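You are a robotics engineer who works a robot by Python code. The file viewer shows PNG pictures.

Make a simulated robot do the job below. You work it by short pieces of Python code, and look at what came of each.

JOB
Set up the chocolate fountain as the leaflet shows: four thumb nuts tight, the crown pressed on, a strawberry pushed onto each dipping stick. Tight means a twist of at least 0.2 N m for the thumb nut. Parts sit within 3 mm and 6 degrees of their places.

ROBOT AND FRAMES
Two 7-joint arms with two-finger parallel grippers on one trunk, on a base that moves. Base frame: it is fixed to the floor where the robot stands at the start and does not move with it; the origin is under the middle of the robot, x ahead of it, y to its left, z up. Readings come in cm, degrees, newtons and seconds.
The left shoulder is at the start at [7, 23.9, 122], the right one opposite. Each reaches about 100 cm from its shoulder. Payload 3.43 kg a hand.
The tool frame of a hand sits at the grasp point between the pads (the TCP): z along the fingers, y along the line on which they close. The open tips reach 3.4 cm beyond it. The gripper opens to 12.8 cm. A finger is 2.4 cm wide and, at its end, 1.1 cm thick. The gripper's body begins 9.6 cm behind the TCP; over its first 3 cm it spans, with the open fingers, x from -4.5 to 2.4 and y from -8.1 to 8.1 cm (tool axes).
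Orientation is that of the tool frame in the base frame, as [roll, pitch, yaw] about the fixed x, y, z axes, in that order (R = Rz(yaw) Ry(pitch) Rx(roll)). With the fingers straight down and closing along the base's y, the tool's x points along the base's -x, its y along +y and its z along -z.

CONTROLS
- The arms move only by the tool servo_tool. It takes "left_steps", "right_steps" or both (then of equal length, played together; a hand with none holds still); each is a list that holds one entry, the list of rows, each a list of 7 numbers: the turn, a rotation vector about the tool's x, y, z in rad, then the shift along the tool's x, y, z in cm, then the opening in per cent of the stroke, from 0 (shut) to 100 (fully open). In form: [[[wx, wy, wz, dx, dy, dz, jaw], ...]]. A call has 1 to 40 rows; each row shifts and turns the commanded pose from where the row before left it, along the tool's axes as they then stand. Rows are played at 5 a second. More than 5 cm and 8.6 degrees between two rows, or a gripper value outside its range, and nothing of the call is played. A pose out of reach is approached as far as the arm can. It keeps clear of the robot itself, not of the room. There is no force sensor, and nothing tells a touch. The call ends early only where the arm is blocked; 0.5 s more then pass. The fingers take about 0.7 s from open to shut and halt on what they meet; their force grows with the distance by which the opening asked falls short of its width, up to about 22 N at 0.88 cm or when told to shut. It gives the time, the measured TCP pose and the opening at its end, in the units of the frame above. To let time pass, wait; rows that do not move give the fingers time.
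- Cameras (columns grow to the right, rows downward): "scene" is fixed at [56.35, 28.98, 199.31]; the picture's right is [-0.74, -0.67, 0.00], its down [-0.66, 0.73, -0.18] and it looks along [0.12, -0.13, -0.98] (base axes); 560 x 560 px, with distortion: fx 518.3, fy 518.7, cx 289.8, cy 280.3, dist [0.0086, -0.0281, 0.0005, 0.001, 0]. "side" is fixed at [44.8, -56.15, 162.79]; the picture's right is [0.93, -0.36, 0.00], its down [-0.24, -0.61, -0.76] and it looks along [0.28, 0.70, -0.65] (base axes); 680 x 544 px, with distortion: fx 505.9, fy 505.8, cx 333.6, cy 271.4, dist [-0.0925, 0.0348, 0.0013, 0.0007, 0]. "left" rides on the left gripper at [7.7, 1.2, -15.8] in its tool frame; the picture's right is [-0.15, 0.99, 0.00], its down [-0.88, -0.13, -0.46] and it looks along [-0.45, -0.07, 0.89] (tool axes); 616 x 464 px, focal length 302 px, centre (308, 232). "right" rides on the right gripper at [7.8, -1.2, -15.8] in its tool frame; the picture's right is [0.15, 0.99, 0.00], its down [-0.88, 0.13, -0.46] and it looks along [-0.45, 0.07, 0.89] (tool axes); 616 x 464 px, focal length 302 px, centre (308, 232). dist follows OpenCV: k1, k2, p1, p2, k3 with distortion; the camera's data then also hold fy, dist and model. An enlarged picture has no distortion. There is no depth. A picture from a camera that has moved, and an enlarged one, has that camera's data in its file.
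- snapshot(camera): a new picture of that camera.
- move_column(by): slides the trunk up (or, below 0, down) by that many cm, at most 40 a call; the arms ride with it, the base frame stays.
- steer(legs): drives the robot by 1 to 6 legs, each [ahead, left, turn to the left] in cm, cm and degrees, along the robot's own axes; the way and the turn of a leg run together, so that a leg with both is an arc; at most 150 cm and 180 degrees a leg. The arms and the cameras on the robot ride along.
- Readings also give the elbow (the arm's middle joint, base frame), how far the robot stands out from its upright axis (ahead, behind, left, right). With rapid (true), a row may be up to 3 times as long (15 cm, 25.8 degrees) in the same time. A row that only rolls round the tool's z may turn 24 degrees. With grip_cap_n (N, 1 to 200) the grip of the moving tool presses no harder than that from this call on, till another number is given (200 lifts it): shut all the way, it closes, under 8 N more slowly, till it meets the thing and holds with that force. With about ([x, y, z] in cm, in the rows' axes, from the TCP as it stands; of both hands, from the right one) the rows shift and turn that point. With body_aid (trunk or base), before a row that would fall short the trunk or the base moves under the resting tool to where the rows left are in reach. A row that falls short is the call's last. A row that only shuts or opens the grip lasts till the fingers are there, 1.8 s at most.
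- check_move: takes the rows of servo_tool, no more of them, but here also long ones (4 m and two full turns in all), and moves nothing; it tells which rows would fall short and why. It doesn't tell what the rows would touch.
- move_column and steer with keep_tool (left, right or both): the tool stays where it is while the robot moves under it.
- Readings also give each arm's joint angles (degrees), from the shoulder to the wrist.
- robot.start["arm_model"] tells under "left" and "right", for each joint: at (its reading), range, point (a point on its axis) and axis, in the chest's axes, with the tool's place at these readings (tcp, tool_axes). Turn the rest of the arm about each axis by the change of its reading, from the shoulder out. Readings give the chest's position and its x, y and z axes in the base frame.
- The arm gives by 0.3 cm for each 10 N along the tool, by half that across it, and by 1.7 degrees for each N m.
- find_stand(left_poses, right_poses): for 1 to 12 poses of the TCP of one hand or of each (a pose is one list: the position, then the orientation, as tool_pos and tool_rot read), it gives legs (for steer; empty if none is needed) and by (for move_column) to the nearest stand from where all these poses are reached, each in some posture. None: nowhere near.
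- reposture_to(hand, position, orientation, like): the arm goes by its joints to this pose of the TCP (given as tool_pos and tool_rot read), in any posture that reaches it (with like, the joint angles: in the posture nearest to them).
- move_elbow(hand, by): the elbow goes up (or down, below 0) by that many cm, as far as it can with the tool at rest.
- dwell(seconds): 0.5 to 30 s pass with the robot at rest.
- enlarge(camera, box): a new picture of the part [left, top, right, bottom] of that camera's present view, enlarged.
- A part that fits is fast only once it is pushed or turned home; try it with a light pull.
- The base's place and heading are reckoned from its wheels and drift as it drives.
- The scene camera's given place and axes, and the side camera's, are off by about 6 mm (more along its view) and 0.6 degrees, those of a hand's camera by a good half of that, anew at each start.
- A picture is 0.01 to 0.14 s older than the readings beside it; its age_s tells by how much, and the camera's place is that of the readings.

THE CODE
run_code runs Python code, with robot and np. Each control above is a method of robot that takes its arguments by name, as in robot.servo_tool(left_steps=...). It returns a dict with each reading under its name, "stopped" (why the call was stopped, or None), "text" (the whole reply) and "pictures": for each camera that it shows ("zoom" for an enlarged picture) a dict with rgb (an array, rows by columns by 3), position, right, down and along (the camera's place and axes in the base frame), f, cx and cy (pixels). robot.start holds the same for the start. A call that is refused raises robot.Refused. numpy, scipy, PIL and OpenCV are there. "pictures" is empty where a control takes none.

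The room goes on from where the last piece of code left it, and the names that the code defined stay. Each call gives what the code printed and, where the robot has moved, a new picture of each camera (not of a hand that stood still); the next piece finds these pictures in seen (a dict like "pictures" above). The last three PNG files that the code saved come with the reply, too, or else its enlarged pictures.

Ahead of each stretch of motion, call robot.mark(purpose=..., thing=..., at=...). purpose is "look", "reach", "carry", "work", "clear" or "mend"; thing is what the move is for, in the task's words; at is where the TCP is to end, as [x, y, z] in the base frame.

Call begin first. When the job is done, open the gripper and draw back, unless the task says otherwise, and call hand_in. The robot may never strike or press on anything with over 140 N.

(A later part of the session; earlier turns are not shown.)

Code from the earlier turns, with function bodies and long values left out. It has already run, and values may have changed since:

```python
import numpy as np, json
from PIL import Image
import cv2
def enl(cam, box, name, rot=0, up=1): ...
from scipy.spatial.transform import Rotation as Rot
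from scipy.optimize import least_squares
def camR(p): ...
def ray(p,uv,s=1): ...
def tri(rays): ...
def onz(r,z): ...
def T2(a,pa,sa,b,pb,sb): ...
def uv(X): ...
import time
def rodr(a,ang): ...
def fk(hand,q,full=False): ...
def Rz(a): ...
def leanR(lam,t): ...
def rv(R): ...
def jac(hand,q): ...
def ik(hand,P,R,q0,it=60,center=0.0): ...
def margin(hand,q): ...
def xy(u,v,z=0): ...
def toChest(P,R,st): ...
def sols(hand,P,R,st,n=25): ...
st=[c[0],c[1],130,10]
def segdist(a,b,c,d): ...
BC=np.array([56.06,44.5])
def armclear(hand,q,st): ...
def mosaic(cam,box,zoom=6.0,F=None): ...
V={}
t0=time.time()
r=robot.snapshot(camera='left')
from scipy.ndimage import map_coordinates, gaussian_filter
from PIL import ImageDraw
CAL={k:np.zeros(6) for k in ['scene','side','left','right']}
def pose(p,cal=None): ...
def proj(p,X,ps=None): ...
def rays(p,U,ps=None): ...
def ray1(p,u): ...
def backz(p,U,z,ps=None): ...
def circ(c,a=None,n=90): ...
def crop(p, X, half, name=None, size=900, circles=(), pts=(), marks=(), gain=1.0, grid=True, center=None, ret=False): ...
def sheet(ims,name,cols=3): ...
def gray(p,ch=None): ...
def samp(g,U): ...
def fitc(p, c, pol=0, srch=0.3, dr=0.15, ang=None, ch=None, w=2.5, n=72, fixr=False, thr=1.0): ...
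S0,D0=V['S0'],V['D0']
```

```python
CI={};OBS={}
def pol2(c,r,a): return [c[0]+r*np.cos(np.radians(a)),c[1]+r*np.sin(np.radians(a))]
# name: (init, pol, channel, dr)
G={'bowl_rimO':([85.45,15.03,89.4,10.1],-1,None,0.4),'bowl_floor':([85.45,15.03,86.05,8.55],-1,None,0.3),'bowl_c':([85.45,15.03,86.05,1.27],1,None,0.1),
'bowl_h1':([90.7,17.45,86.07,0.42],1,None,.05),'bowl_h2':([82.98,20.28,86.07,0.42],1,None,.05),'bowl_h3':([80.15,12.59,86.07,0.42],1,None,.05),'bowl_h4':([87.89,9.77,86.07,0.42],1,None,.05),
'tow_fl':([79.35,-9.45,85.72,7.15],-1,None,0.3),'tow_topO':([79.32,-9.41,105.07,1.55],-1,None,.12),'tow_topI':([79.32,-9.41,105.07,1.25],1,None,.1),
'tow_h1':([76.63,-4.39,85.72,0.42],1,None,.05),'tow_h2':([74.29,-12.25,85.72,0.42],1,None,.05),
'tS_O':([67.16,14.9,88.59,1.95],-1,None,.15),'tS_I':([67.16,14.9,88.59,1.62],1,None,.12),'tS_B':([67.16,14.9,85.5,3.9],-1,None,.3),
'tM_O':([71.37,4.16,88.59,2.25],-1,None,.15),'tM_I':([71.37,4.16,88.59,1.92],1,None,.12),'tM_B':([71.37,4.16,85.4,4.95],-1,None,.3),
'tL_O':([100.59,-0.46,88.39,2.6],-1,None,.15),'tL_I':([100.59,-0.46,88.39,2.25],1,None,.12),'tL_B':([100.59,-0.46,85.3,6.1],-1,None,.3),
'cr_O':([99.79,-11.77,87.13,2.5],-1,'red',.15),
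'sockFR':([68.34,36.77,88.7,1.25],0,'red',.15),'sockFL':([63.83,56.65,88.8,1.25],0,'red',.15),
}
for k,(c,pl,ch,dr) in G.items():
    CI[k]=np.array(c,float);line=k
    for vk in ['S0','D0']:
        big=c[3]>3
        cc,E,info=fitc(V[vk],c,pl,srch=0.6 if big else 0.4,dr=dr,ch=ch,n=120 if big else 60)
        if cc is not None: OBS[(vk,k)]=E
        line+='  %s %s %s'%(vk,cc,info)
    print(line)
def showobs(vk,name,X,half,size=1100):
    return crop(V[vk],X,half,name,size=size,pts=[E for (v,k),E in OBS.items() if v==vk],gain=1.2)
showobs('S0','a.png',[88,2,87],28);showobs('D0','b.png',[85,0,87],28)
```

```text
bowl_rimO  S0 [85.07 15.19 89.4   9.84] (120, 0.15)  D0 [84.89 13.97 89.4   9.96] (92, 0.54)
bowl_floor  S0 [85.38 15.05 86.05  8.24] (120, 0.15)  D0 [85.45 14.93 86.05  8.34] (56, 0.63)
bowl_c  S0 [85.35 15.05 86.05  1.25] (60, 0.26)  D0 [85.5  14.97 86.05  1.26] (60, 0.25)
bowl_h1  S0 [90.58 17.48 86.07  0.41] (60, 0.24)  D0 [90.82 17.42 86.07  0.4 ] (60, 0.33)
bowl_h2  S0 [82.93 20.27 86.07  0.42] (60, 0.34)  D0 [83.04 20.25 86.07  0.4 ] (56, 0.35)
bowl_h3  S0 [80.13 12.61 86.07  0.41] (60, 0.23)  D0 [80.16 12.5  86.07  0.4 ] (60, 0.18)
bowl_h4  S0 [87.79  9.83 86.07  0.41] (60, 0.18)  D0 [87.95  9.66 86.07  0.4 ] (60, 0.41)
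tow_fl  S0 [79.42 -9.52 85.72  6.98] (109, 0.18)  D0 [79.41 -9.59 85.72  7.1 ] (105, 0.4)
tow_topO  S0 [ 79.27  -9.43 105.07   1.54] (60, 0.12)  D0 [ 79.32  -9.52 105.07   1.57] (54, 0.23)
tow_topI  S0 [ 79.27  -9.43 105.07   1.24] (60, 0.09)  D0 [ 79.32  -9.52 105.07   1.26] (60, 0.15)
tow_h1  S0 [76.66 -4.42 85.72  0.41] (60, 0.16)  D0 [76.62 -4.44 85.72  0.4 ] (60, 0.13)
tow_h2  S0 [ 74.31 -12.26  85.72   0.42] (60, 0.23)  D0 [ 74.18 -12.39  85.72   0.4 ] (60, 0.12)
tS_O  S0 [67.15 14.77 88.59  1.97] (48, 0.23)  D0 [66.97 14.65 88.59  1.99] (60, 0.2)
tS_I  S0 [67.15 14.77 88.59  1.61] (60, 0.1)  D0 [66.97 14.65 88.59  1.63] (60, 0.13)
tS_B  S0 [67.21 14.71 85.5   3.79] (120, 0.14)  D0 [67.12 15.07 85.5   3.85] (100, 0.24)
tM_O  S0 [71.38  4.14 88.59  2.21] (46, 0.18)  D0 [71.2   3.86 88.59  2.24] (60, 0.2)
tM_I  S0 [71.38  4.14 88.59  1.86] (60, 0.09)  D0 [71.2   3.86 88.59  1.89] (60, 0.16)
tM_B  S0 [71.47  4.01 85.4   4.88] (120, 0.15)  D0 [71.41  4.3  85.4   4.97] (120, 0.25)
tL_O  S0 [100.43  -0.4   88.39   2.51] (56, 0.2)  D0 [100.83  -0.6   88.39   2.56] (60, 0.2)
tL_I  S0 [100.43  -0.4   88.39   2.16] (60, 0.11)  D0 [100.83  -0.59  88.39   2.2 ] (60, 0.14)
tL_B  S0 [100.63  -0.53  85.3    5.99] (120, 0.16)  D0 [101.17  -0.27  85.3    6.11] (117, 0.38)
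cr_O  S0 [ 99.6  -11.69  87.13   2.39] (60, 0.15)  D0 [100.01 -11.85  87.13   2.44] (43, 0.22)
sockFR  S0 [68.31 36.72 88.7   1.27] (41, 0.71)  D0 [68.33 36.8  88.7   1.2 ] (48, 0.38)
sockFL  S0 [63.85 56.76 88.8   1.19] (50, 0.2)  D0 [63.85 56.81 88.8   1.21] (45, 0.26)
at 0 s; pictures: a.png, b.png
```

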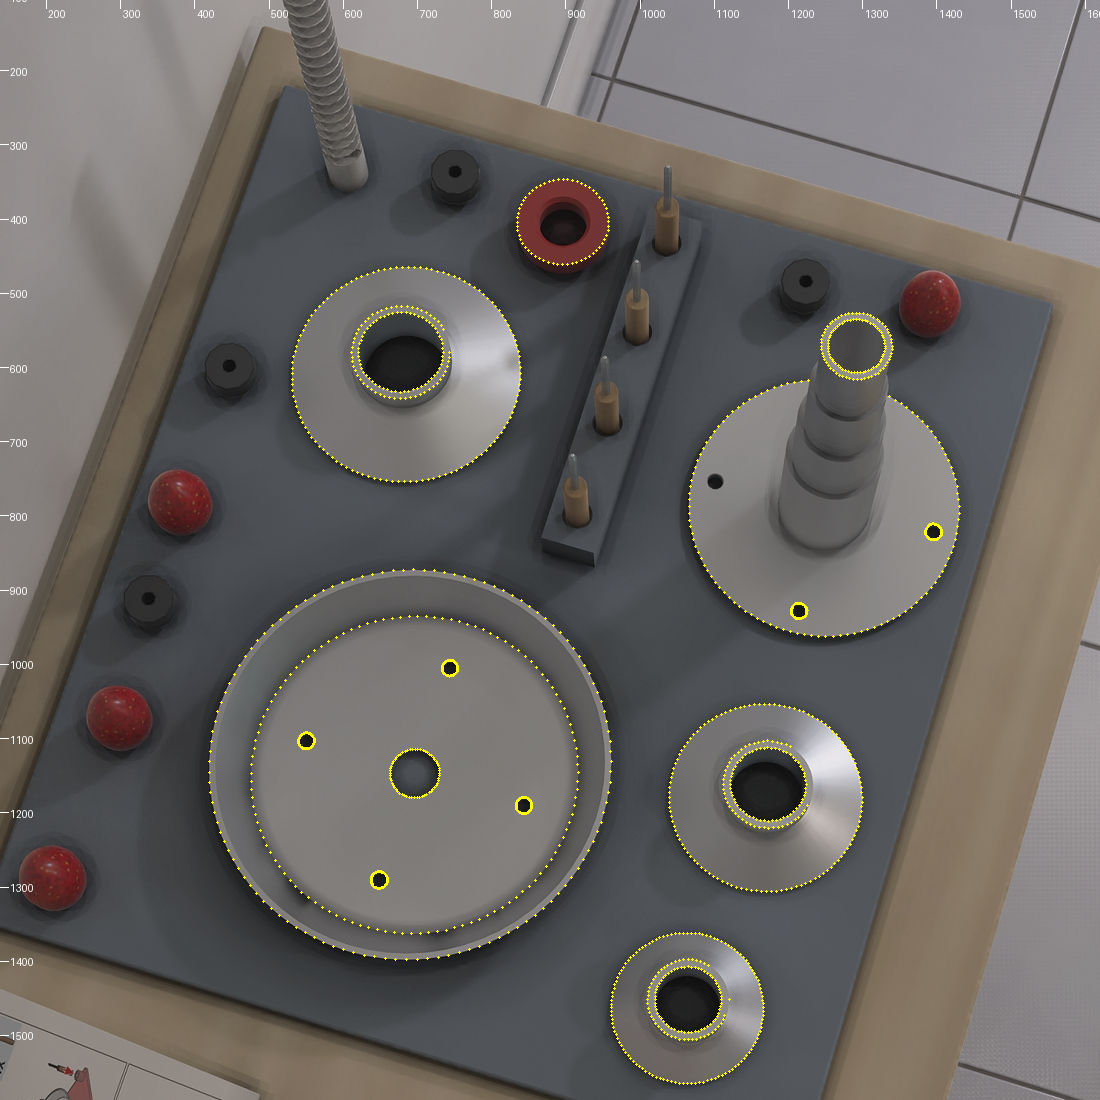

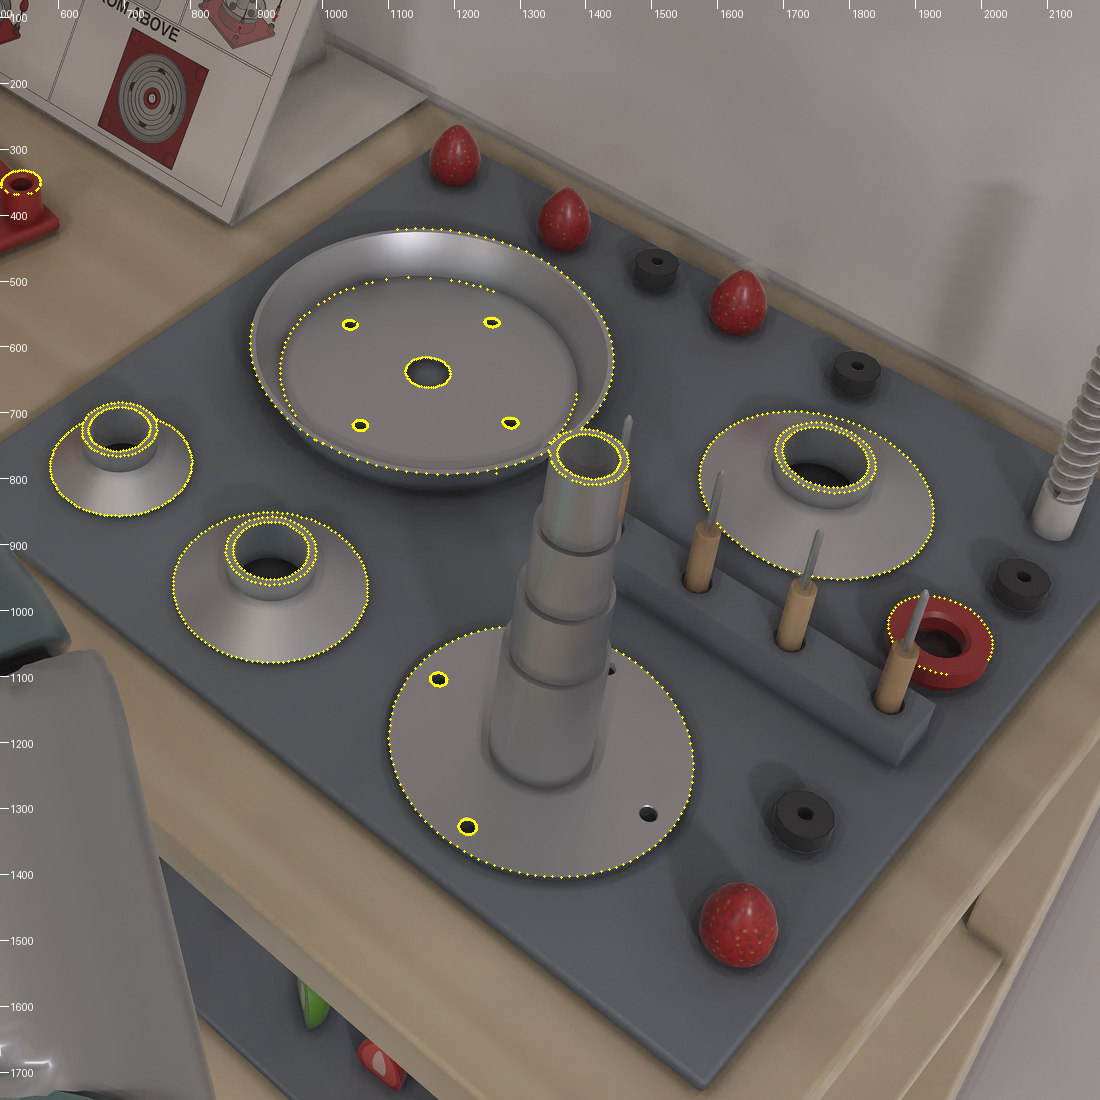

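```python
V['R0']=mosaic('right',[250,160,616,340],zoom=3)
FIX=np.zeros(3);VN={};PT={};POBS={};CONS=[];PRE={'S0','D0','L0','R0'};TPT={};TOBS={}
def fixRt(fx):
    R=Rz(np.degrees(fx[2]));c=np.array([70,15,0.]);return R,c-R@c+np.array([fx[0],fx[1],0])
def vpose(vk,cal,fx,vn):
    p=V[vk];R=p.setdefault('_R',camR(p));pos=np.array(p['position'],float);c=cal[p['cam']]
    if vn is not None: pos=pos+vn[:3];R=Rot.from_rotvec(vn[3:]).as_matrix()@R
    pos=pos+R@c[:3];R=R@Rot.from_rotvec(c[3:]).as_matrix()
    if vk in PRE or p['cam'] in('scene','side'):
        Rf,tf=fixRt(fx);pos=Rf@pos+tf;R=Rf@R
    return pos,R
def pose(p,cal=None):
    c=CAL[p['cam']];R=camR(p);pos=np.array(p['position'],float)
    if p.get('vn') is not None: pos=pos+p['vn'][:3];R=Rot.from_rotvec(p['vn'][3:]).as_matrix()@R
    pos=pos+R@c[:3];R=R@Rot.from_rotvec(c[3:]).as_matrix()
    if p.get('pre') or p['cam'] in('scene','side'):
        Rf,tf=fixRt(FIX);pos=Rf@pos+tf;R=Rf@R
    return pos,R
for k in PRE: V[k]['pre']=True
# nominal mount of hand cameras in the tool frame
def toolR(rot): return Rot.from_euler('xyz',rot,degrees=True).as_matrix()
MOUNT={}
for h,vk in (('left','L0'),('right','R0')):
    Rt=toolR(robot.start[h+'_tool_rot']);MOUNT[h]=(Rt.T@(V[vk]['position']-np.array(robot.start[h+'_tool_pos'])),Rt.T@camR(V[vk]))
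    print(h,MOUNT[h][0].round(3).tolist(),MOUNT[h][1].T.round(4).tolist())
def mount(h,c=None):
    c=CAL[h] if c is None else c;o,R=MOUNT[h];return o+R@c[:3],R@Rot.from_rotvec(c[3:]).as_matrix()
SV=(0.03,np.radians(0.06));SFIX=[1e-3,1e-3,1e-5];TCONS=[]
def bundle(verbose=True):
    global FIX
    cams=list(CAL);hv=sorted({v for v,_ in list(OBS)+list(POBS) if V[v]['cam'] in('left','right')})
    cs=[k for k in CI if any(kk==k for _,kk in OBS)];ps=[k for k in PT if any(kk==k for _,kk in POBS)];tp=list(TPT)
    x0=np.concatenate([CAL[c] for c in cams]+[FIX]+[V[v].get('vn',np.zeros(6)) for v in hv]+[CI[k] for k in cs]+[PT[k] for k in ps]+[np.array([TPT[k] for k in tp],float)])
    def unpack(x):
        i=0;cal={}
        for c in cams: cal[c]=x[i:i+6];i+=6
        fx=x[i:i+3];i+=3;vn={}
        for v in hv: vn[v]=x[i:i+6];i+=6
        C=dict(CI);C.update(PT)
        for k in cs: C[k]=x[i:i+4];i+=4
        for k in ps: C[k]=x[i:i+3];i+=3
        T={k:x[i+j] for j,k in enumerate(tp)}
        return cal,fx,vn,C,T
    views=sorted({v for v,_ in list(OBS)+list(POBS)})
    DIR={}
    for (v,k),E in OBS.items():
        p=V[v];E=E[::max(1,len(E)//24)];DIR[(v,k)]=np.c_[(E[:,0]-p['cx'])/p['f'],(E[:,1]-p['cy'])/p['f'],np.ones(len(E))]
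    def res(x,rep=False):
        cal,fx,vn,C,T=unpack(x);P={v:vpose(v,cal,fx,vn.get(v)) for v in views};out=[];rp={}
        for (v,k),D in DIR.items():
            o,R=P[v];c=C[k];d=D@R.T;s=(c[2]-o[2])/d[:,2];e=np.hypot(o[0]+d[:,0]*s-c[0],o[1]+d[:,1]*s-c[1])-c[3]
            sg=np.hypot(0.5*s.mean()/V[v]['f'],0.008);out.append(e/sg*np.sqrt(6/len(e)))
            if rep: rp[(v,k)]=np.sqrt((e**2).mean())
        for (v,k),(u,sg) in POBS.items():
            e=(proj(V[v],C[k][:3],P[v])[0]-u);out.append(e/sg)
            if rep: rp[(v,k)]=np.linalg.norm(e)*np.linalg.norm(C[k][:3]-P[v][0])/V[v]['f']
        for (v,k),(u,sg,fn) in TOBS.items():
            e=proj(V[v],fn(T),mount(V[v]['cam'],cal[V[v]['cam']]))[0]-u;out.append(e/sg)
            if rep: rp[(v,k)]=np.linalg.norm(e)*20/V[v]['f']
        for c in cams:
            s=np.array([.5,.5,.9,.007,.007,.007]) if c in('scene','side') else np.array([.25,.25,.4,.004,.004,.004])
            out.append(cal[c]/s)
        out.append(fx/np.array(SFIX))
        for v in hv: out.append(vn[v]/np.repeat(SV,3)/(3 if v in PRE else 1))
        for f in CONS: out.append(np.atleast_1d(f(C)))
        for f in TCONS: out.append(np.atleast_1d(f(T)))
        for k in cs: out.append((C[k]-CI[k])/5)
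        for k in ps: out.append((C[k]-PT[k])/5)
        return rp if rep else np.concatenate(out)
    s=least_squares(res,x0,loss='soft_l1',f_scale=2,x_scale='jac',max_nfev=25)
    cal,fx,vn,C,T=unpack(s.x)
    for c in cams: CAL[c]=cal[c].copy()
    FIX=fx.copy()
    for v in hv: V[v]['vn']=vn[v].copy()
    for k in cs: CI[k]=C[k].copy()
    for k in ps: PT[k]=C[k].copy()
    TPT.update(T)
    if verbose:
        cov=np.sqrt(np.diag(np.linalg.pinv(s.jac.T@s.jac)))
        for i,c in enumerate(cams): print(c,CAL[c][:3],np.degrees(CAL[c][3:]),'+-',cov[6*i:6*i+3],np.degrees(cov[6*i+3:6*i+6]))
        print('fix',FIX[:2],np.degrees(FIX[2]).round(2),'cost',round(s.cost,1),{k:round(float(v),2) for k,v in T.items()})
        for v in hv: print(v,V[v]['vn'][:3],np.degrees(V[v]['vn'][3:]))
        rp=res(s.x,True);print('worst',[(k,round(float(e),3)) for k,e in sorted(rp.items(),key=lambda a:-a[1])[:6]])
def addc(vk,names,srch=0.4,show=False):
    for k in names:
        _,pl,ch,dr=G[k];c=CI[k];p=V[vk];u=proj(p,c[:3])[0]
        cc,E,info=fitc(p,c,pl,srch=srch,dr=min(dr,0.02*c[3]+0.02),ch=ch,n=120 if c[3]>3 else 60)
        if cc is not None and info[0]>=20: OBS[(vk,k)]=E
        print(vk,k,None if cc is None else cc-c,info)
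def eqz(*ks,s=0.01): CONS.append(lambda C:np.array([C[k][2]-C[ks[0]][2] for k in ks[1:]])/s)
def eqxy(*ks,s=0.01): CONS.append(lambda C:np.concatenate([C[k][:2]-C[ks[0]][:2] for k in ks[1:]])/s)
CI['bowl_rimO']=np.array([85.4,15.05,88.4,9.9]);addc('D0',['bowl_rimO'],0.6)
OBS.pop(('D0','bowl_floor'));OBS.pop(('S0','sockFR'))
eqz('bowl_c','bowl_h1','bowl_h2','bowl_h3','bowl_h4','bowl_floor');eqxy('bowl_c','bowl_rimO','bowl_floor')
eqz('tow_fl','tow_h1','tow_h2');eqz('tow_topO','tow_topI');eqxy('tow_fl','tow_topO','tow_topI')
for t in 'SML': eqz('t%s_O'%t,'t%s_I'%t);eqxy('t%s_O'%t,'t%s_I'%t,'t%s_B'%t)
eqz('tS_B','tM_B','tL_B',s=0.03);eqz('sockFR','sockFL')
bundle()
for k in CI: print(k,CI[k])
```

```text
left [7.555, 1.213, -15.777] [[-0.1471, 0.9891, 0.0006], [-0.8801, -0.1306, -0.4564], [-0.4514, -0.0677, 0.8898]]
right [7.803, -1.182, -15.801] [[0.1464, 0.9892, -0.0002], [-0.8785, 0.1299, -0.4597], [-0.4547, 0.0675, 0.8881]]
D0 bowl_rimO [ 0.05 -0.15  0.    0.18] (113, 0.67)
scene [ 0.    0.07 -0.7 ] [-0.05  0.29  0.23] +- [0.41 0.39 0.75] [0.04 0.06 0.25]
side [0.21 0.16 0.8 ] [ 0.01 -0.32  0.18] +- [0.4  0.42 0.71] [0.04 0.19 0.17]
left [-0. -0. -0.] [ 0. -0. -0.] +- [0.25 0.25 0.4 ] [0.23 0.23 0.23]
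right [ 0.  0. -0.] [ 0. -0.  0.] +- [0.25 0.25 0.4 ] [0.23 0.23 0.23]
fix [0. 0.] 0.0 cost 31.1 {}
worst [(('S0', 'tow_h2'), 0.018), (('S0', 'bowl_h2'), 0.017), (('D0', 'bowl_h2'), 0.017), (('D0', 'sockFR'), 0.016), (('D0', 'bowl_h4'), 0.015), (('D0', 'bowl_h1'), 0.014)]
bowl_rimO [84.82 14.77 88.54  9.96]
bowl_floor [84.83 14.76 86.3   8.26]
bowl_c [84.82 14.76 86.3   1.25]
bowl_h1 [90.07 17.18 86.3   0.4 ]
bowl_h2 [82.41 20.01 86.3   0.41]
bowl_h3 [79.57 12.34 86.3   0.4 ]
bowl_h4 [87.24  9.52 86.3   0.4 ]
tow_fl [78.69 -9.74 86.32  6.98]
tow_topO [ 78.69  -9.74 105.38   1.55]
tow_topI [ 78.69  -9.74 105.38   1.24]
tow_h1 [75.95 -4.65 86.31  0.4 ]
tow_h2 [ 73.57 -12.48  86.31   0.41]
tS_O [66.58 14.56 88.74  1.97]
tS_I [66.58 14.56 88.74  1.62]
tS_B [66.58 14.56 86.14  3.79]
tM_O [70.78  3.85 88.73  2.22]
tM_I [70.78  3.85 88.73  1.87]
tM_B [70.78  3.85 86.14  4.88]
tL_O [99.82 -0.77 88.74  2.52]
tL_I [99.83 -0.77 88.74  2.16]
tL_B [99.82 -0.77 86.14  5.98]
cr_O [ 98.85 -12.    87.73   2.39]
sockFR [67.93 36.68 88.74  1.2 ]
sockFL [63.48 56.79 88.74  1.2 ]
at 0 s; pictures: 075_zoom.png, 076_zoom.png, 077_zoom.png
```

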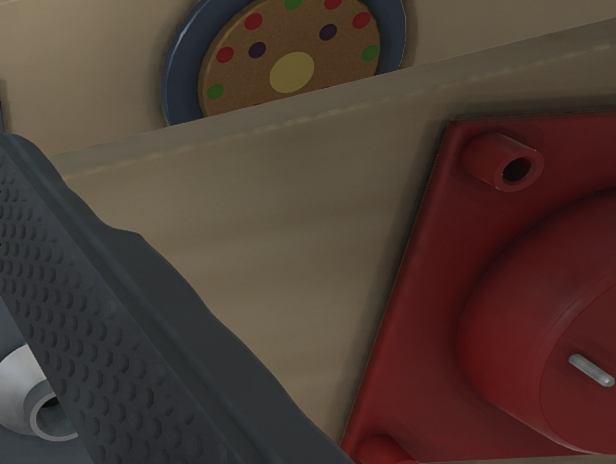

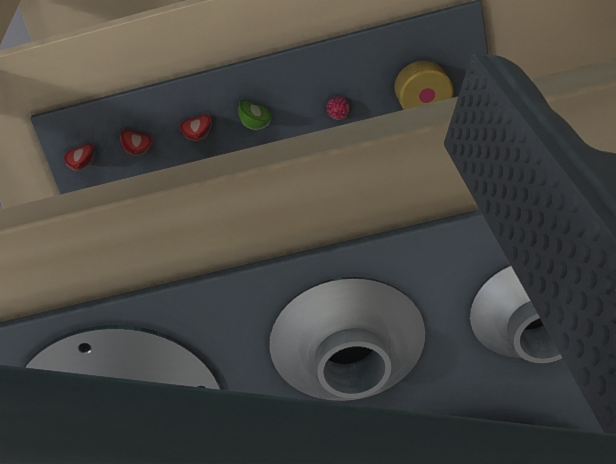

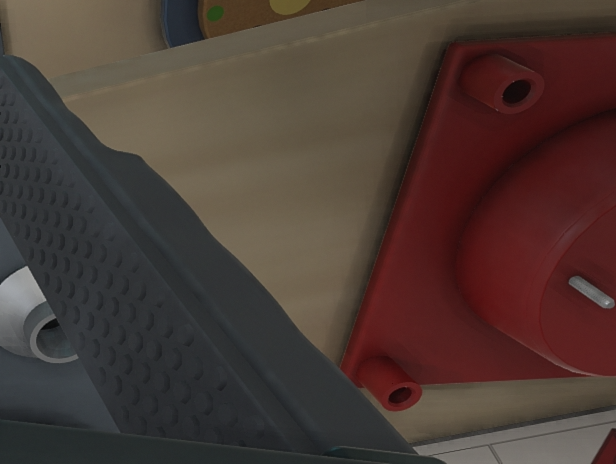

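```python
addc('D0',['bowl_rimO'],0.3)
for k,c in dict(sockNR=[48.1,32.25,88.74,1.2],sockNL=[43.6,52.3,88.74,1.2]).items():
    CI[k]=np.array(c);G[k]=(c,0,'red',.1)
L0=V['L0'];R0=V['R0']
ims=[crop(p,CI[k][:3],3,size=330,circles=[CI[k]],gain=1.6) for p in (S0,L0) for k in ('sockFR','sockFL','sockNR','sockNL')]
ims+=[crop(L0,CI[k][:3],5,size=330,circles=[CI[k]],gain=1.3) for k in ('tS_O','tM_O')]+[crop(R0,CI[k][:3],5,size=330,circles=[CI[k]],gain=1.3) for k in ('sockNR','tM_O')]
sheet(ims,'a.png',4)
V['L0t']=mosaic('left',[190,165,440,245],zoom=6)
Image.fromarray((255*(V['L0t']['rgb']/255.)**0.7).astype(np.uint8)).save('b.png');print(V['L0t']['rgb'].shape)
```

```text
D0 bowl_rimO [-0. -0.  0. -0.] (117, 0.18)
(482, 1507, 3)
at 0 s; pictures: a.png, b.png
```

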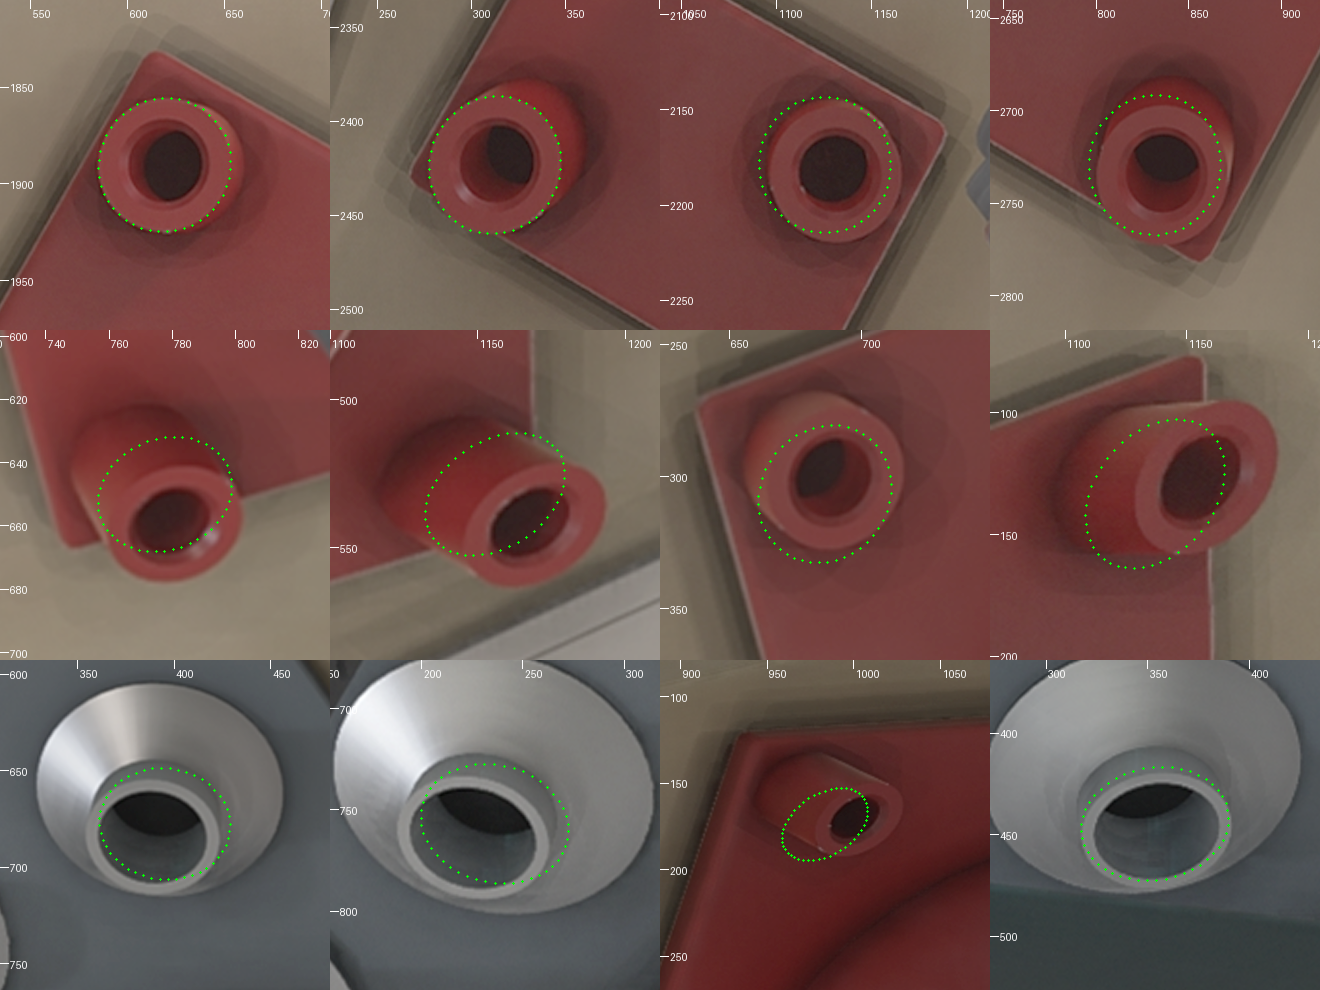

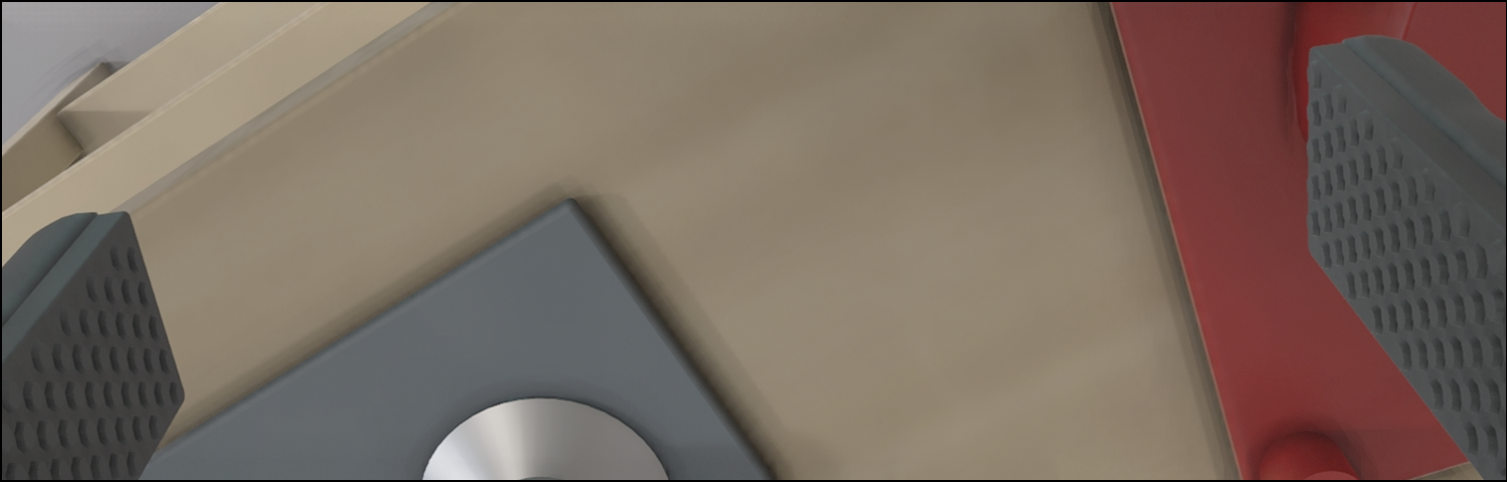

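```python
def tile2px(p,X,half,size,q):
    o,R=pose(p);u=proj(p,X)[0];h=half*p['f']/((np.array(X)-o)@R[:,2]);return u+(np.array(q)-size/2)*2*h/size
man=[('L0','sockFR',3,(173,193)),('L0','sockFL',3,(205,195)),('L0','sockNR',3,(176,147)),('L0','sockNL',3,(216,147)),('L0','tS_O',5,(152,177)),('L0','tM_O',5,(143,176)),('R0','sockNR',3+2,(198,158)),('R0','tM_O',5,(168,172)),('S0','sockNR',3,(175,172)),('S0','sockNL',3,(174,173))]
G['sockFR']=(None,0,'red',.1)
for vk,k,h,q in man:
    p=V[vk];u=tile2px(p,CI[k][:3],h,330,q);X=backz(p,u,CI[k][2])[0]
    names=[k] if k.startswith('sock') else [k,k[:2]+'_I']
    for kk in names:
        c=np.r_[X,CI[kk][3]];_,pl,ch,dr=G[kk]
        if kk.startswith('sock'): ch=0
        cc,E,info=fitc(p,c,pl,srch=0.08,dr=0.04,ch=ch,n=60,thr=0.6,w=1.5);print(vk,kk,cc-c,info)
        OBS[(vk,kk)]=E
addc('S0',['sockFR'],0.1)
eqz('sockFR','sockNR','sockNL')
CONS.append(lambda C:np.r_[C['sockFR'][:2]+C['sockNL'][:2]-C['sockFL'][:2]-C['sockNR'][:2]]/0.02)
TPT.update(xh=1.2,zt=3.4);TCONS[:]=[lambda T:[(T['xh']-1.15)/0.08,(T['zt']-3.4)/0.04]]
def tipobs(vk,gap,U,sg=2.0):
    for nm,(sx,sy),u in zip(['a','b','c','d'],[(1,-1),(-1,-1),(1,1),(-1,1)],U):
        if u is not None: TOBS[(vk,nm)]=(np.array(u,float),sg,(lambda T,sx=sx,sy=sy:np.array([sx*T['xh'],sy*gap/2,T['zt']])))
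tipobs('L0t',12.79,[(130,212),(185,397),(1309,50),(1309,252)],2.5)
bundle()
for k in CI: print(k,CI[k])
sheet([crop(L0,[55,35,88],22,size=800,pts=[E for (v,k),E in OBS.items() if v=='L0'],gain=1.3)],'a.png')
```

```text
L0 sockFR [0.05 0.05 0.   0.04] (46, 0.27)
L0 sockFL [ 0.04 -0.06  0.    0.01] (47, 0.5)
L0 sockNR [ 0.04 -0.01  0.    0.03] (50, 0.37)
L0 sockNL [0.03 0.01 0.   0.03] (48, 0.31)
L0 tS_O [0.04 0.01 0.   0.06] (58, 0.36)
L0 tS_I [0.04 0.01 0.   0.03] (60, 0.09)
L0 tM_O [ 0.1  -0.02  0.    0.07] (58, 0.16)
L0 tM_I [ 0.11 -0.03  0.    0.03] (60, 0.12)
R0 sockNR [0.05 0.06 0.   0.03] (56, 0.28)
R0 tM_O [-0.   -0.04  0.    0.04] (51, 0.17)
R0 tM_I [ 0.   -0.04  0.    0.02] (60, 0.15)
S0 sockNR [-0.02  0.01  0.    0.01] (43, 0.35)
S0 sockNL [-0.    0.04  0.   -0.01] (58, 0.27)
S0 sockFR [-0.07 -0.07  0.    0.08] (41, 0.7)
scene [ 0.33 -0.06 -1.26] [-0.05  0.34  0.38] +- [0.16 0.15 0.39] [0.04 0.05 0.15]
side [-0.16 -0.1   0.16] [ 0.03 -0.21  0.28] +- [0.27 0.18 0.42] [0.03 0.11 0.1 ]
left [-0.18  0.01  0.53] [ 0.17  0.02 -0.29] +- [0.06 0.06 0.06] [0.16 0.15 0.1 ]
right [ 0.03 -0.06  0.21] [-0.1  -0.08 -0.07] +- [0.2  0.19 0.18] [0.18 0.19 0.16]
fix [0. 0.] 0.0 cost 106.7 {'xh': 1.15, 'zt': 3.4}
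L0 [ 0.02  0.   -0.01] [0.01 0.08 0.11]
R0 [-0.    0.   -0.01] [-0.05 -0.07  0.02]
worst [(('S0', 'sockFR'), 0.06), (('L0', 'sockFR'), 0.053), (('L0', 'sockFL'), 0.045), (('D0', 'sockFR'), 0.042), (('L0', 'sockNR'), 0.024), (('L0', 'sockNL'), 0.023)]
bowl_rimO [84.49 14.43 89.29  9.95]
bowl_floor [84.49 14.43 87.05  8.25]
bowl_c [84.48 14.43 87.05  1.25]
bowl_h1 [89.73 16.83 87.05  0.4 ]
bowl_h2 [82.09 19.67 87.05  0.41]
bowl_h3 [79.24 12.02 87.05  0.4 ]
bowl_h4 [86.89  9.18 87.05  0.4 ]
tow_fl [ 78.3  -10.03  87.06   6.97]
tow_topO [ 78.3  -10.03 106.09   1.54]
tow_topI [ 78.3  -10.03 106.09   1.24]
tow_h1 [75.58 -4.94 87.05  0.4 ]
tow_h2 [ 73.17 -12.75  87.06   0.41]
tS_O [66.27 14.27 89.48  1.97]
tS_I [66.27 14.27 89.48  1.61]
tS_B [66.27 14.27 86.89  3.78]
tM_O [70.43  3.57 89.47  2.22]
tM_I [70.43  3.57 89.47  1.86]
tM_B [70.43  3.57 86.89  4.87]
tL_O [99.42 -1.12 89.48  2.51]
tL_I [99.42 -1.12 89.48  2.16]
tL_B [99.42 -1.12 86.89  5.97]
cr_O [ 98.42 -12.33  88.47   2.39]
sockFR [67.63 36.32 89.52  1.23]
sockFL [63.29 56.43 89.52  1.19]
sockNR [47.61 31.97 89.51  1.2 ]
sockNL [43.22 52.06 89.52  1.19]
at 0 s; pictures: a.png
```

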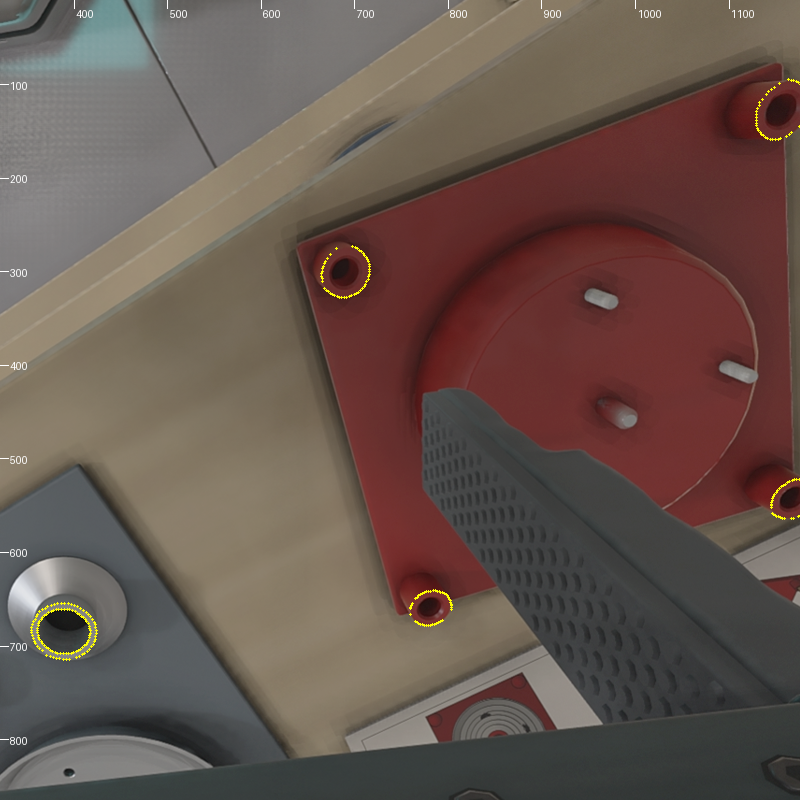

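```python
for k in [('S0','sockFR'),('L0','sockFR'),('L0','sockFL'),('D0','sockFR')]: OBS.pop(k)
LOG=[];ST={}
def upd(r):
    ST.update({k:v for k,v in r.items() if k not in('pictures','text')})
    LOG.append({k:v for k,v in r.items() if k!='pictures'})
    return r
def meas(h='left'): return np.array(ST[h+'_tool_pos'],float),toolR(ST[h+'_tool_rot'])
upd(robot.start)
robot.mark(purpose='reach',thing='bowl',at=[74,12,91])
r=upd(robot.steer(legs=[[27.0,-22.9,0]]));print(r['text'])
r=upd(robot.move_column(by=14,keep_tool='left'));print(r['text'])
```

```text
time: 2.8
left_tool_pos: [74.86, -0.85, 118.34]
left_tool_rot: [-179.9, -0.3, -179.7]
left_finger_gap: 12.79
left_joint angles: [113.6, 47.1, -85.9, 119.7, 114.8, -100.1, 75.5]
left_elbow: [62.92, 30.4, 134.78]
right_tool_pos: [70.28, -34.41, 116.11]
right_tool_rot: [179.9, -0.3, -179.8]
right_finger_gap: 12.8
right_joint angles: [91.2, 27.8, -57.9, 125.9, -68.6, 115.1, -76.7]
right_elbow: [73.53, -64.42, 124.5]
trunk travel left (down, up): [-70.0, 24.0]
robot x, y, heading: [27.13, -22.73, -0.1]
stands out: [54.0, 29.9, 60.3, 49.5]
chest position: [28.13, -23.05, 122.03]
chest axes: [[1.0, 0.0031, -0.0045], [-0.0031, 1.0, 0.0], [0.0045, 0.0001, 1.0]]
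time: 5.4
left_tool_pos: [74.97, -0.64, 118.13]
left_tool_rot: [-180.0, -0.2, -179.7]
left_finger_gap: 12.79
left_joint angles: [101.2, 49.3, -92.9, 127.6, 99.0, -89.9, 78.2]
left_elbow: [64.24, 31.29, 141.45]
right_tool_pos: [70.32, -34.41, 130.14]
right_tool_rot: [179.9, -0.2, -179.8]
right_finger_gap: 12.8
right_joint angles: [91.3, 27.7, -57.7, 125.9, -68.4, 115.3, -76.6]
right_elbow: [73.9, -64.27, 138.63]
trunk travel left (down, up): [-84.0, 10.0]
robot x, y, heading: [27.12, -22.73, -0.1]
stands out: [54.0, 29.9, 61.4, 49.4]
chest position: [28.1, -23.13, 135.84]
chest axes: [[1.0, 0.0033, -0.0038], [-0.0033, 1.0, -0.0005], [0.0038, 0.0005, 1.0]]
at 5 s; pictures: scene, right, left, side
```

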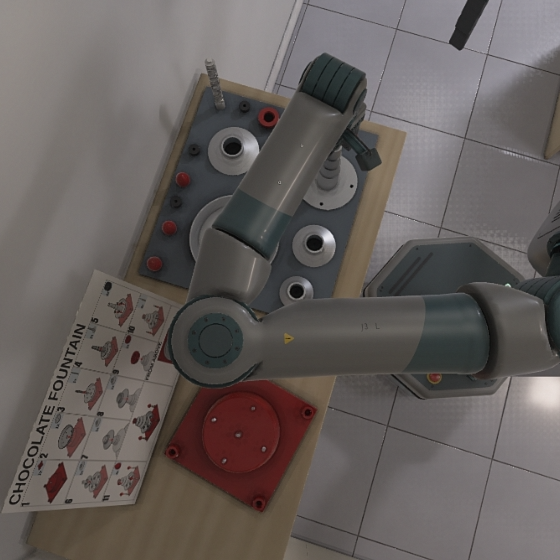

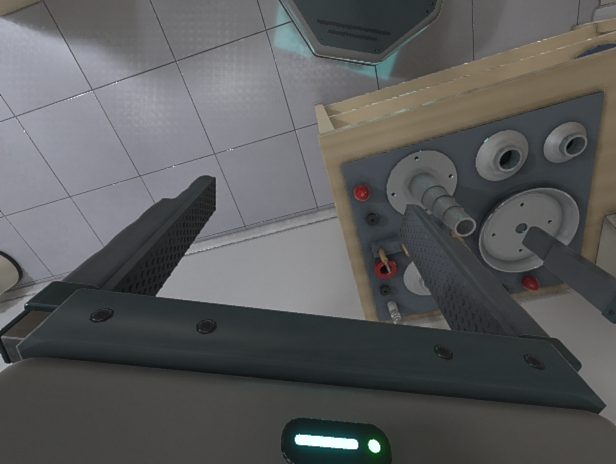

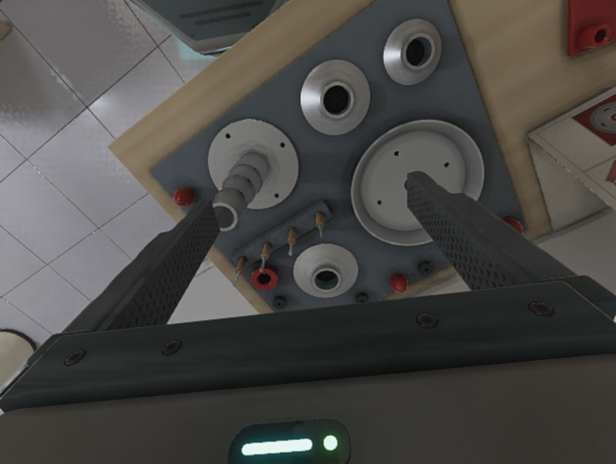

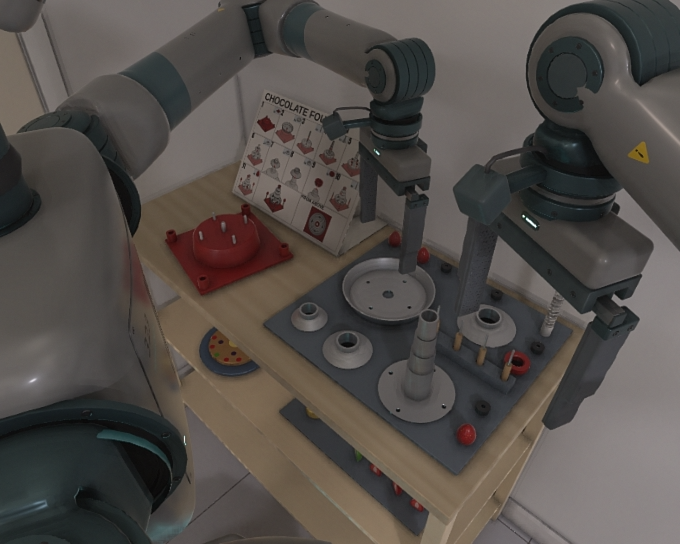

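```python
def hv(name,box,zoom=3,cam='left'):
    p=mosaic(cam,box,zoom);p['st']=dict(ST);V[name]=p;return p
L1=hv('L1',[160,5,616,315],3.5);R1=hv('R1',[340,110,616,310],3.5,'right')
V['D1']=mosaic('side',[160,200,300,295]);D1=V['D1']
for h,p in(('left',L1),('right',R1)):
    P,R=meas(h);print(h,(R.T@(p['position']-P)).round(3).tolist(),np.degrees(rv((R.T@camR(p))@MOUNT[h][1].T)))
SFIX[:]=[1.5,1.5,0.02]
crop(L1,[82,3,88],25,'a.png',size=1100,circles=[CI[k] for k in CI],gain=1.2)
Image.fromarray(D1['rgb']).resize((int(D1['rgb'].shape[1]*1.5),int(D1['rgb'].shape[0]*1.5)),Image.BICUBIC).save('b.png')
```

```text
left [7.741, 0.91, -15.923] [ 0.02 -0.06 -0.  ]
right [7.729, -1.226, -15.725] [ 0.08  0.2  -0.06]
at 5 s; pictures: a.png, b.png
```

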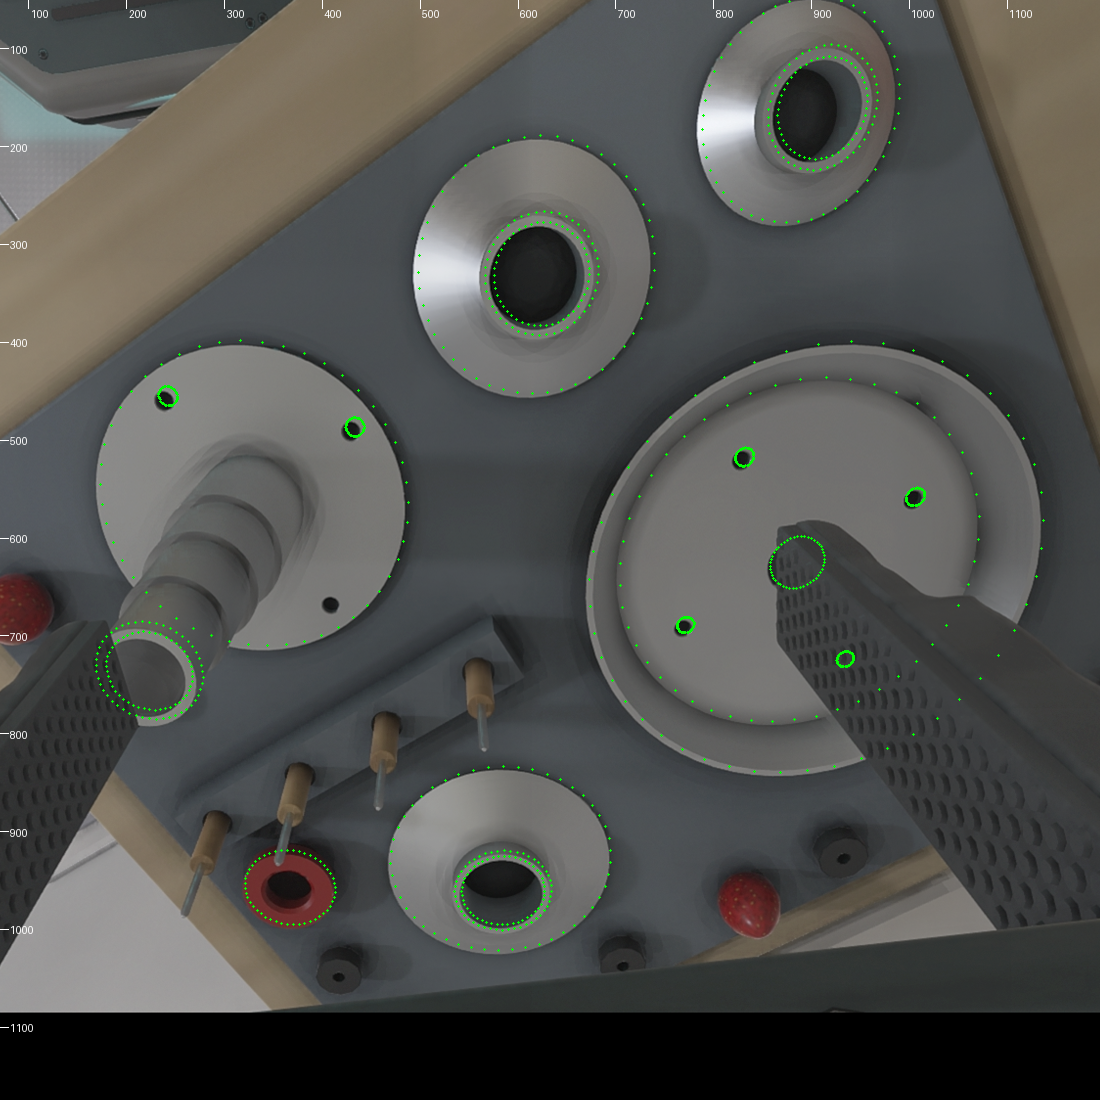

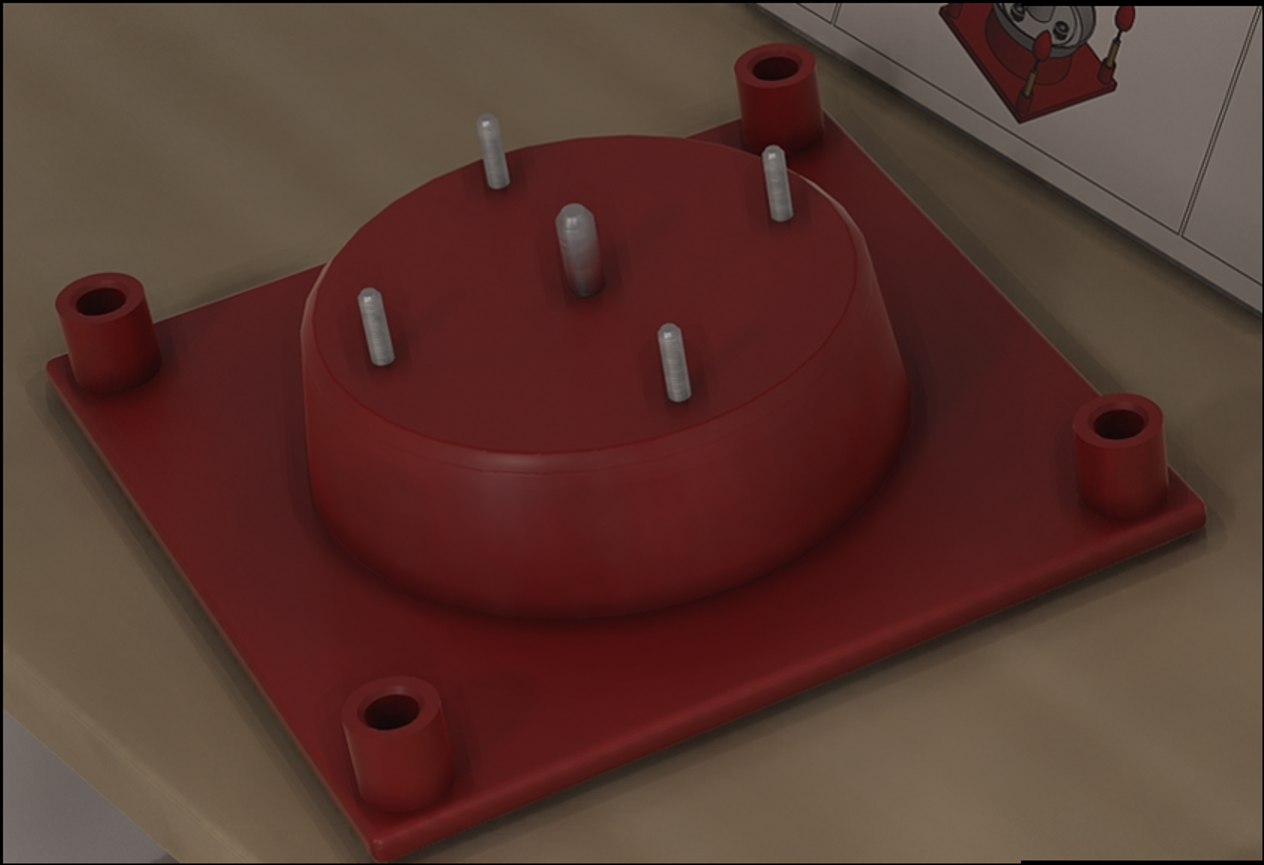

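```python
MOUNT['left']=(np.array([7.7,1.2,-15.8]),MOUNT['left'][1]);MOUNT['right']=(np.array([7.77,-1.2,-15.77]),MOUNT['right'][1])
SV=(0.08,np.radians(0.1))
addc('L1',['bowl_rimO','bowl_floor','bowl_h2','bowl_h3','bowl_h4','tow_fl','tow_topO','tow_topI','tow_h1','tow_h2','tS_I','tS_B','tM_I','tM_B','tL_I','tL_B','cr_O'],0.45)
addc('R1',['bowl_rimO','bowl_h2','bowl_h3','bowl_h4','tow_fl','tow_topO','tow_topI','tow_h1','tow_h2','tS_I','tS_B','tM_I','tM_B'],0.7)
bundle()
bc=(CI['sockFR']+CI['sockNL']+CI['sockFL']+CI['sockNR'])[:2]/4;print(bc)
ST0={'shaft':np.r_[bc,94.4]}
for i,a in enumerate([12.3,102.3,192.3,282.3]): ST0['stud%d'%i]=np.r_[pol2(bc,5.8,a),94.2]
sheet([crop(p,X-[0,0,0.0 if p is S0 else 0.9],h,size=280,gain=1.3,grid=False) for p,h in((S0,1),(D1,1.6),(L0,1.6)) for X in ST0.values()],'a.png',5)
```

```text
L1 bowl_rimO [ 0.13 -0.14  0.    0.04] (104, 0.15)
L1 bowl_floor [ 0.16 -0.12  0.    0.03] (99, 0.26)
L1 bowl_h2 [ 0.12 -0.12  0.   -0.  ] (60, 0.27)
L1 bowl_h3 [ 0.13 -0.16  0.   -0.  ] (60, 0.26)
L1 bowl_h4 [ 0.16 -0.15  0.   -0.  ] (60, 0.32)
L1 tow_fl [ 0.18 -0.22  0.    0.03] (106, 0.1)
L1 tow_topO [ 0.19 -0.26  0.    0.01] (40, 0.2)
L1 tow_topI [ 0.19 -0.26  0.    0.  ] (42, 0.24)
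L1 tow_h1 [ 0.15 -0.22  0.    0.  ] (60, 0.19)
L1 tow_h2 [ 0.18 -0.23  0.    0.  ] (60, 0.19)
L1 tS_I [ 0.08 -0.19  0.    0.  ] (60, 0.09)
L1 tS_B [ 0.08 -0.2   0.    0.01] (120, 0.11)
L1 tM_I [ 0.12 -0.21  0.    0.  ] (60, 0.1)
L1 tM_B [ 0.12 -0.21  0.    0.02] (120, 0.12)
L1 tL_I [ 0.22 -0.14  0.   -0.01] (60, 0.11)
L1 tL_B [ 0.21 -0.14  0.    0.03] (120, 0.12)
L1 cr_O [ 0.24 -0.17  0.    0.02] (57, 0.2)
R1 bowl_rimO [-0.07  0.01  0.    0.  ] (109, 0.2)
R1 bowl_h2 [-0.09  0.02  0.   -0.02] (60, 0.2)
R1 bowl_h3 [-0.05  0.01  0.   -0.01] (59, 0.27)
R1 bowl_h4 [-0.04  0.02  0.   -0.02] (60, 0.3)
R1 tow_fl [0.06 0.   0.   0.01] (93, 0.21)
R1 tow_topO [ 0.14 -0.01  0.    0.  ] (60, 0.12)
R1 tow_topI [ 0.13 -0.02  0.   -0.  ] (60, 0.11)
R1 tow_h1 [ 0.04 -0.02  0.   -0.01] (60, 0.24)
R1 tow_h2 [ 0.08 -0.03  0.   -0.02] (60, 0.28)
R1 tS_I [-0.05 -0.03  0.   -0.  ] (60, 0.1)
R1 tS_B [-0.06 -0.03  0.    0.01] (102, 0.11)
R1 tM_I [ 0.01 -0.02  0.   -0.  ] (60, 0.09)
R1 tM_B [-0.01 -0.03  0.    0.01] (120, 0.11)
scene [ 0.27 -0.21 -1.53] [-0.06  0.31  0.31] +- [0.2  0.2  0.17] [0.04 0.05 0.17]
side [ 0.09 -0.22 -0.04] [ 0.02 -0.25  0.24] +- [0.27 0.15 0.23] [0.03 0.13 0.12]
left [-0.13  0.11  0.59] [ 0.13 -0.01 -0.36] +- [0.04 0.04 0.05] [0.09 0.09 0.09]
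right [-0.06 -0.09  0.07] [-0.25 -0.12 -0.09] +- [0.13 0.12 0.13] [0.1  0.1  0.11]
fix [-0.11 -0.09] 0.23 cost 74.0 {'xh': 1.15, 'zt': 3.39}
L0 [-0.03  0.01  0.11] [0.01 0.08 0.1 ]
L1 [-0.08  0.09  0.01] [0.02 0.06 0.09]
R0 [ 0.02  0.03 -0.07] [-0.05 -0.09  0.02]
R1 [-0.01 -0.01  0.  ] [-0.01 -0.04  0.  ]
worst [(('R1', 'tow_h2'), 0.028), (('R1', 'bowl_h4'), 0.027), (('R1', 'bowl_h2'), 0.023), (('L0', 'sockNR'), 0.022), (('R1', 'tow_fl'), 0.021), (('R1', 'bowl_h3'), 0.02)]
[55.33 44.11]
at 5 s; pictures: a.png
```

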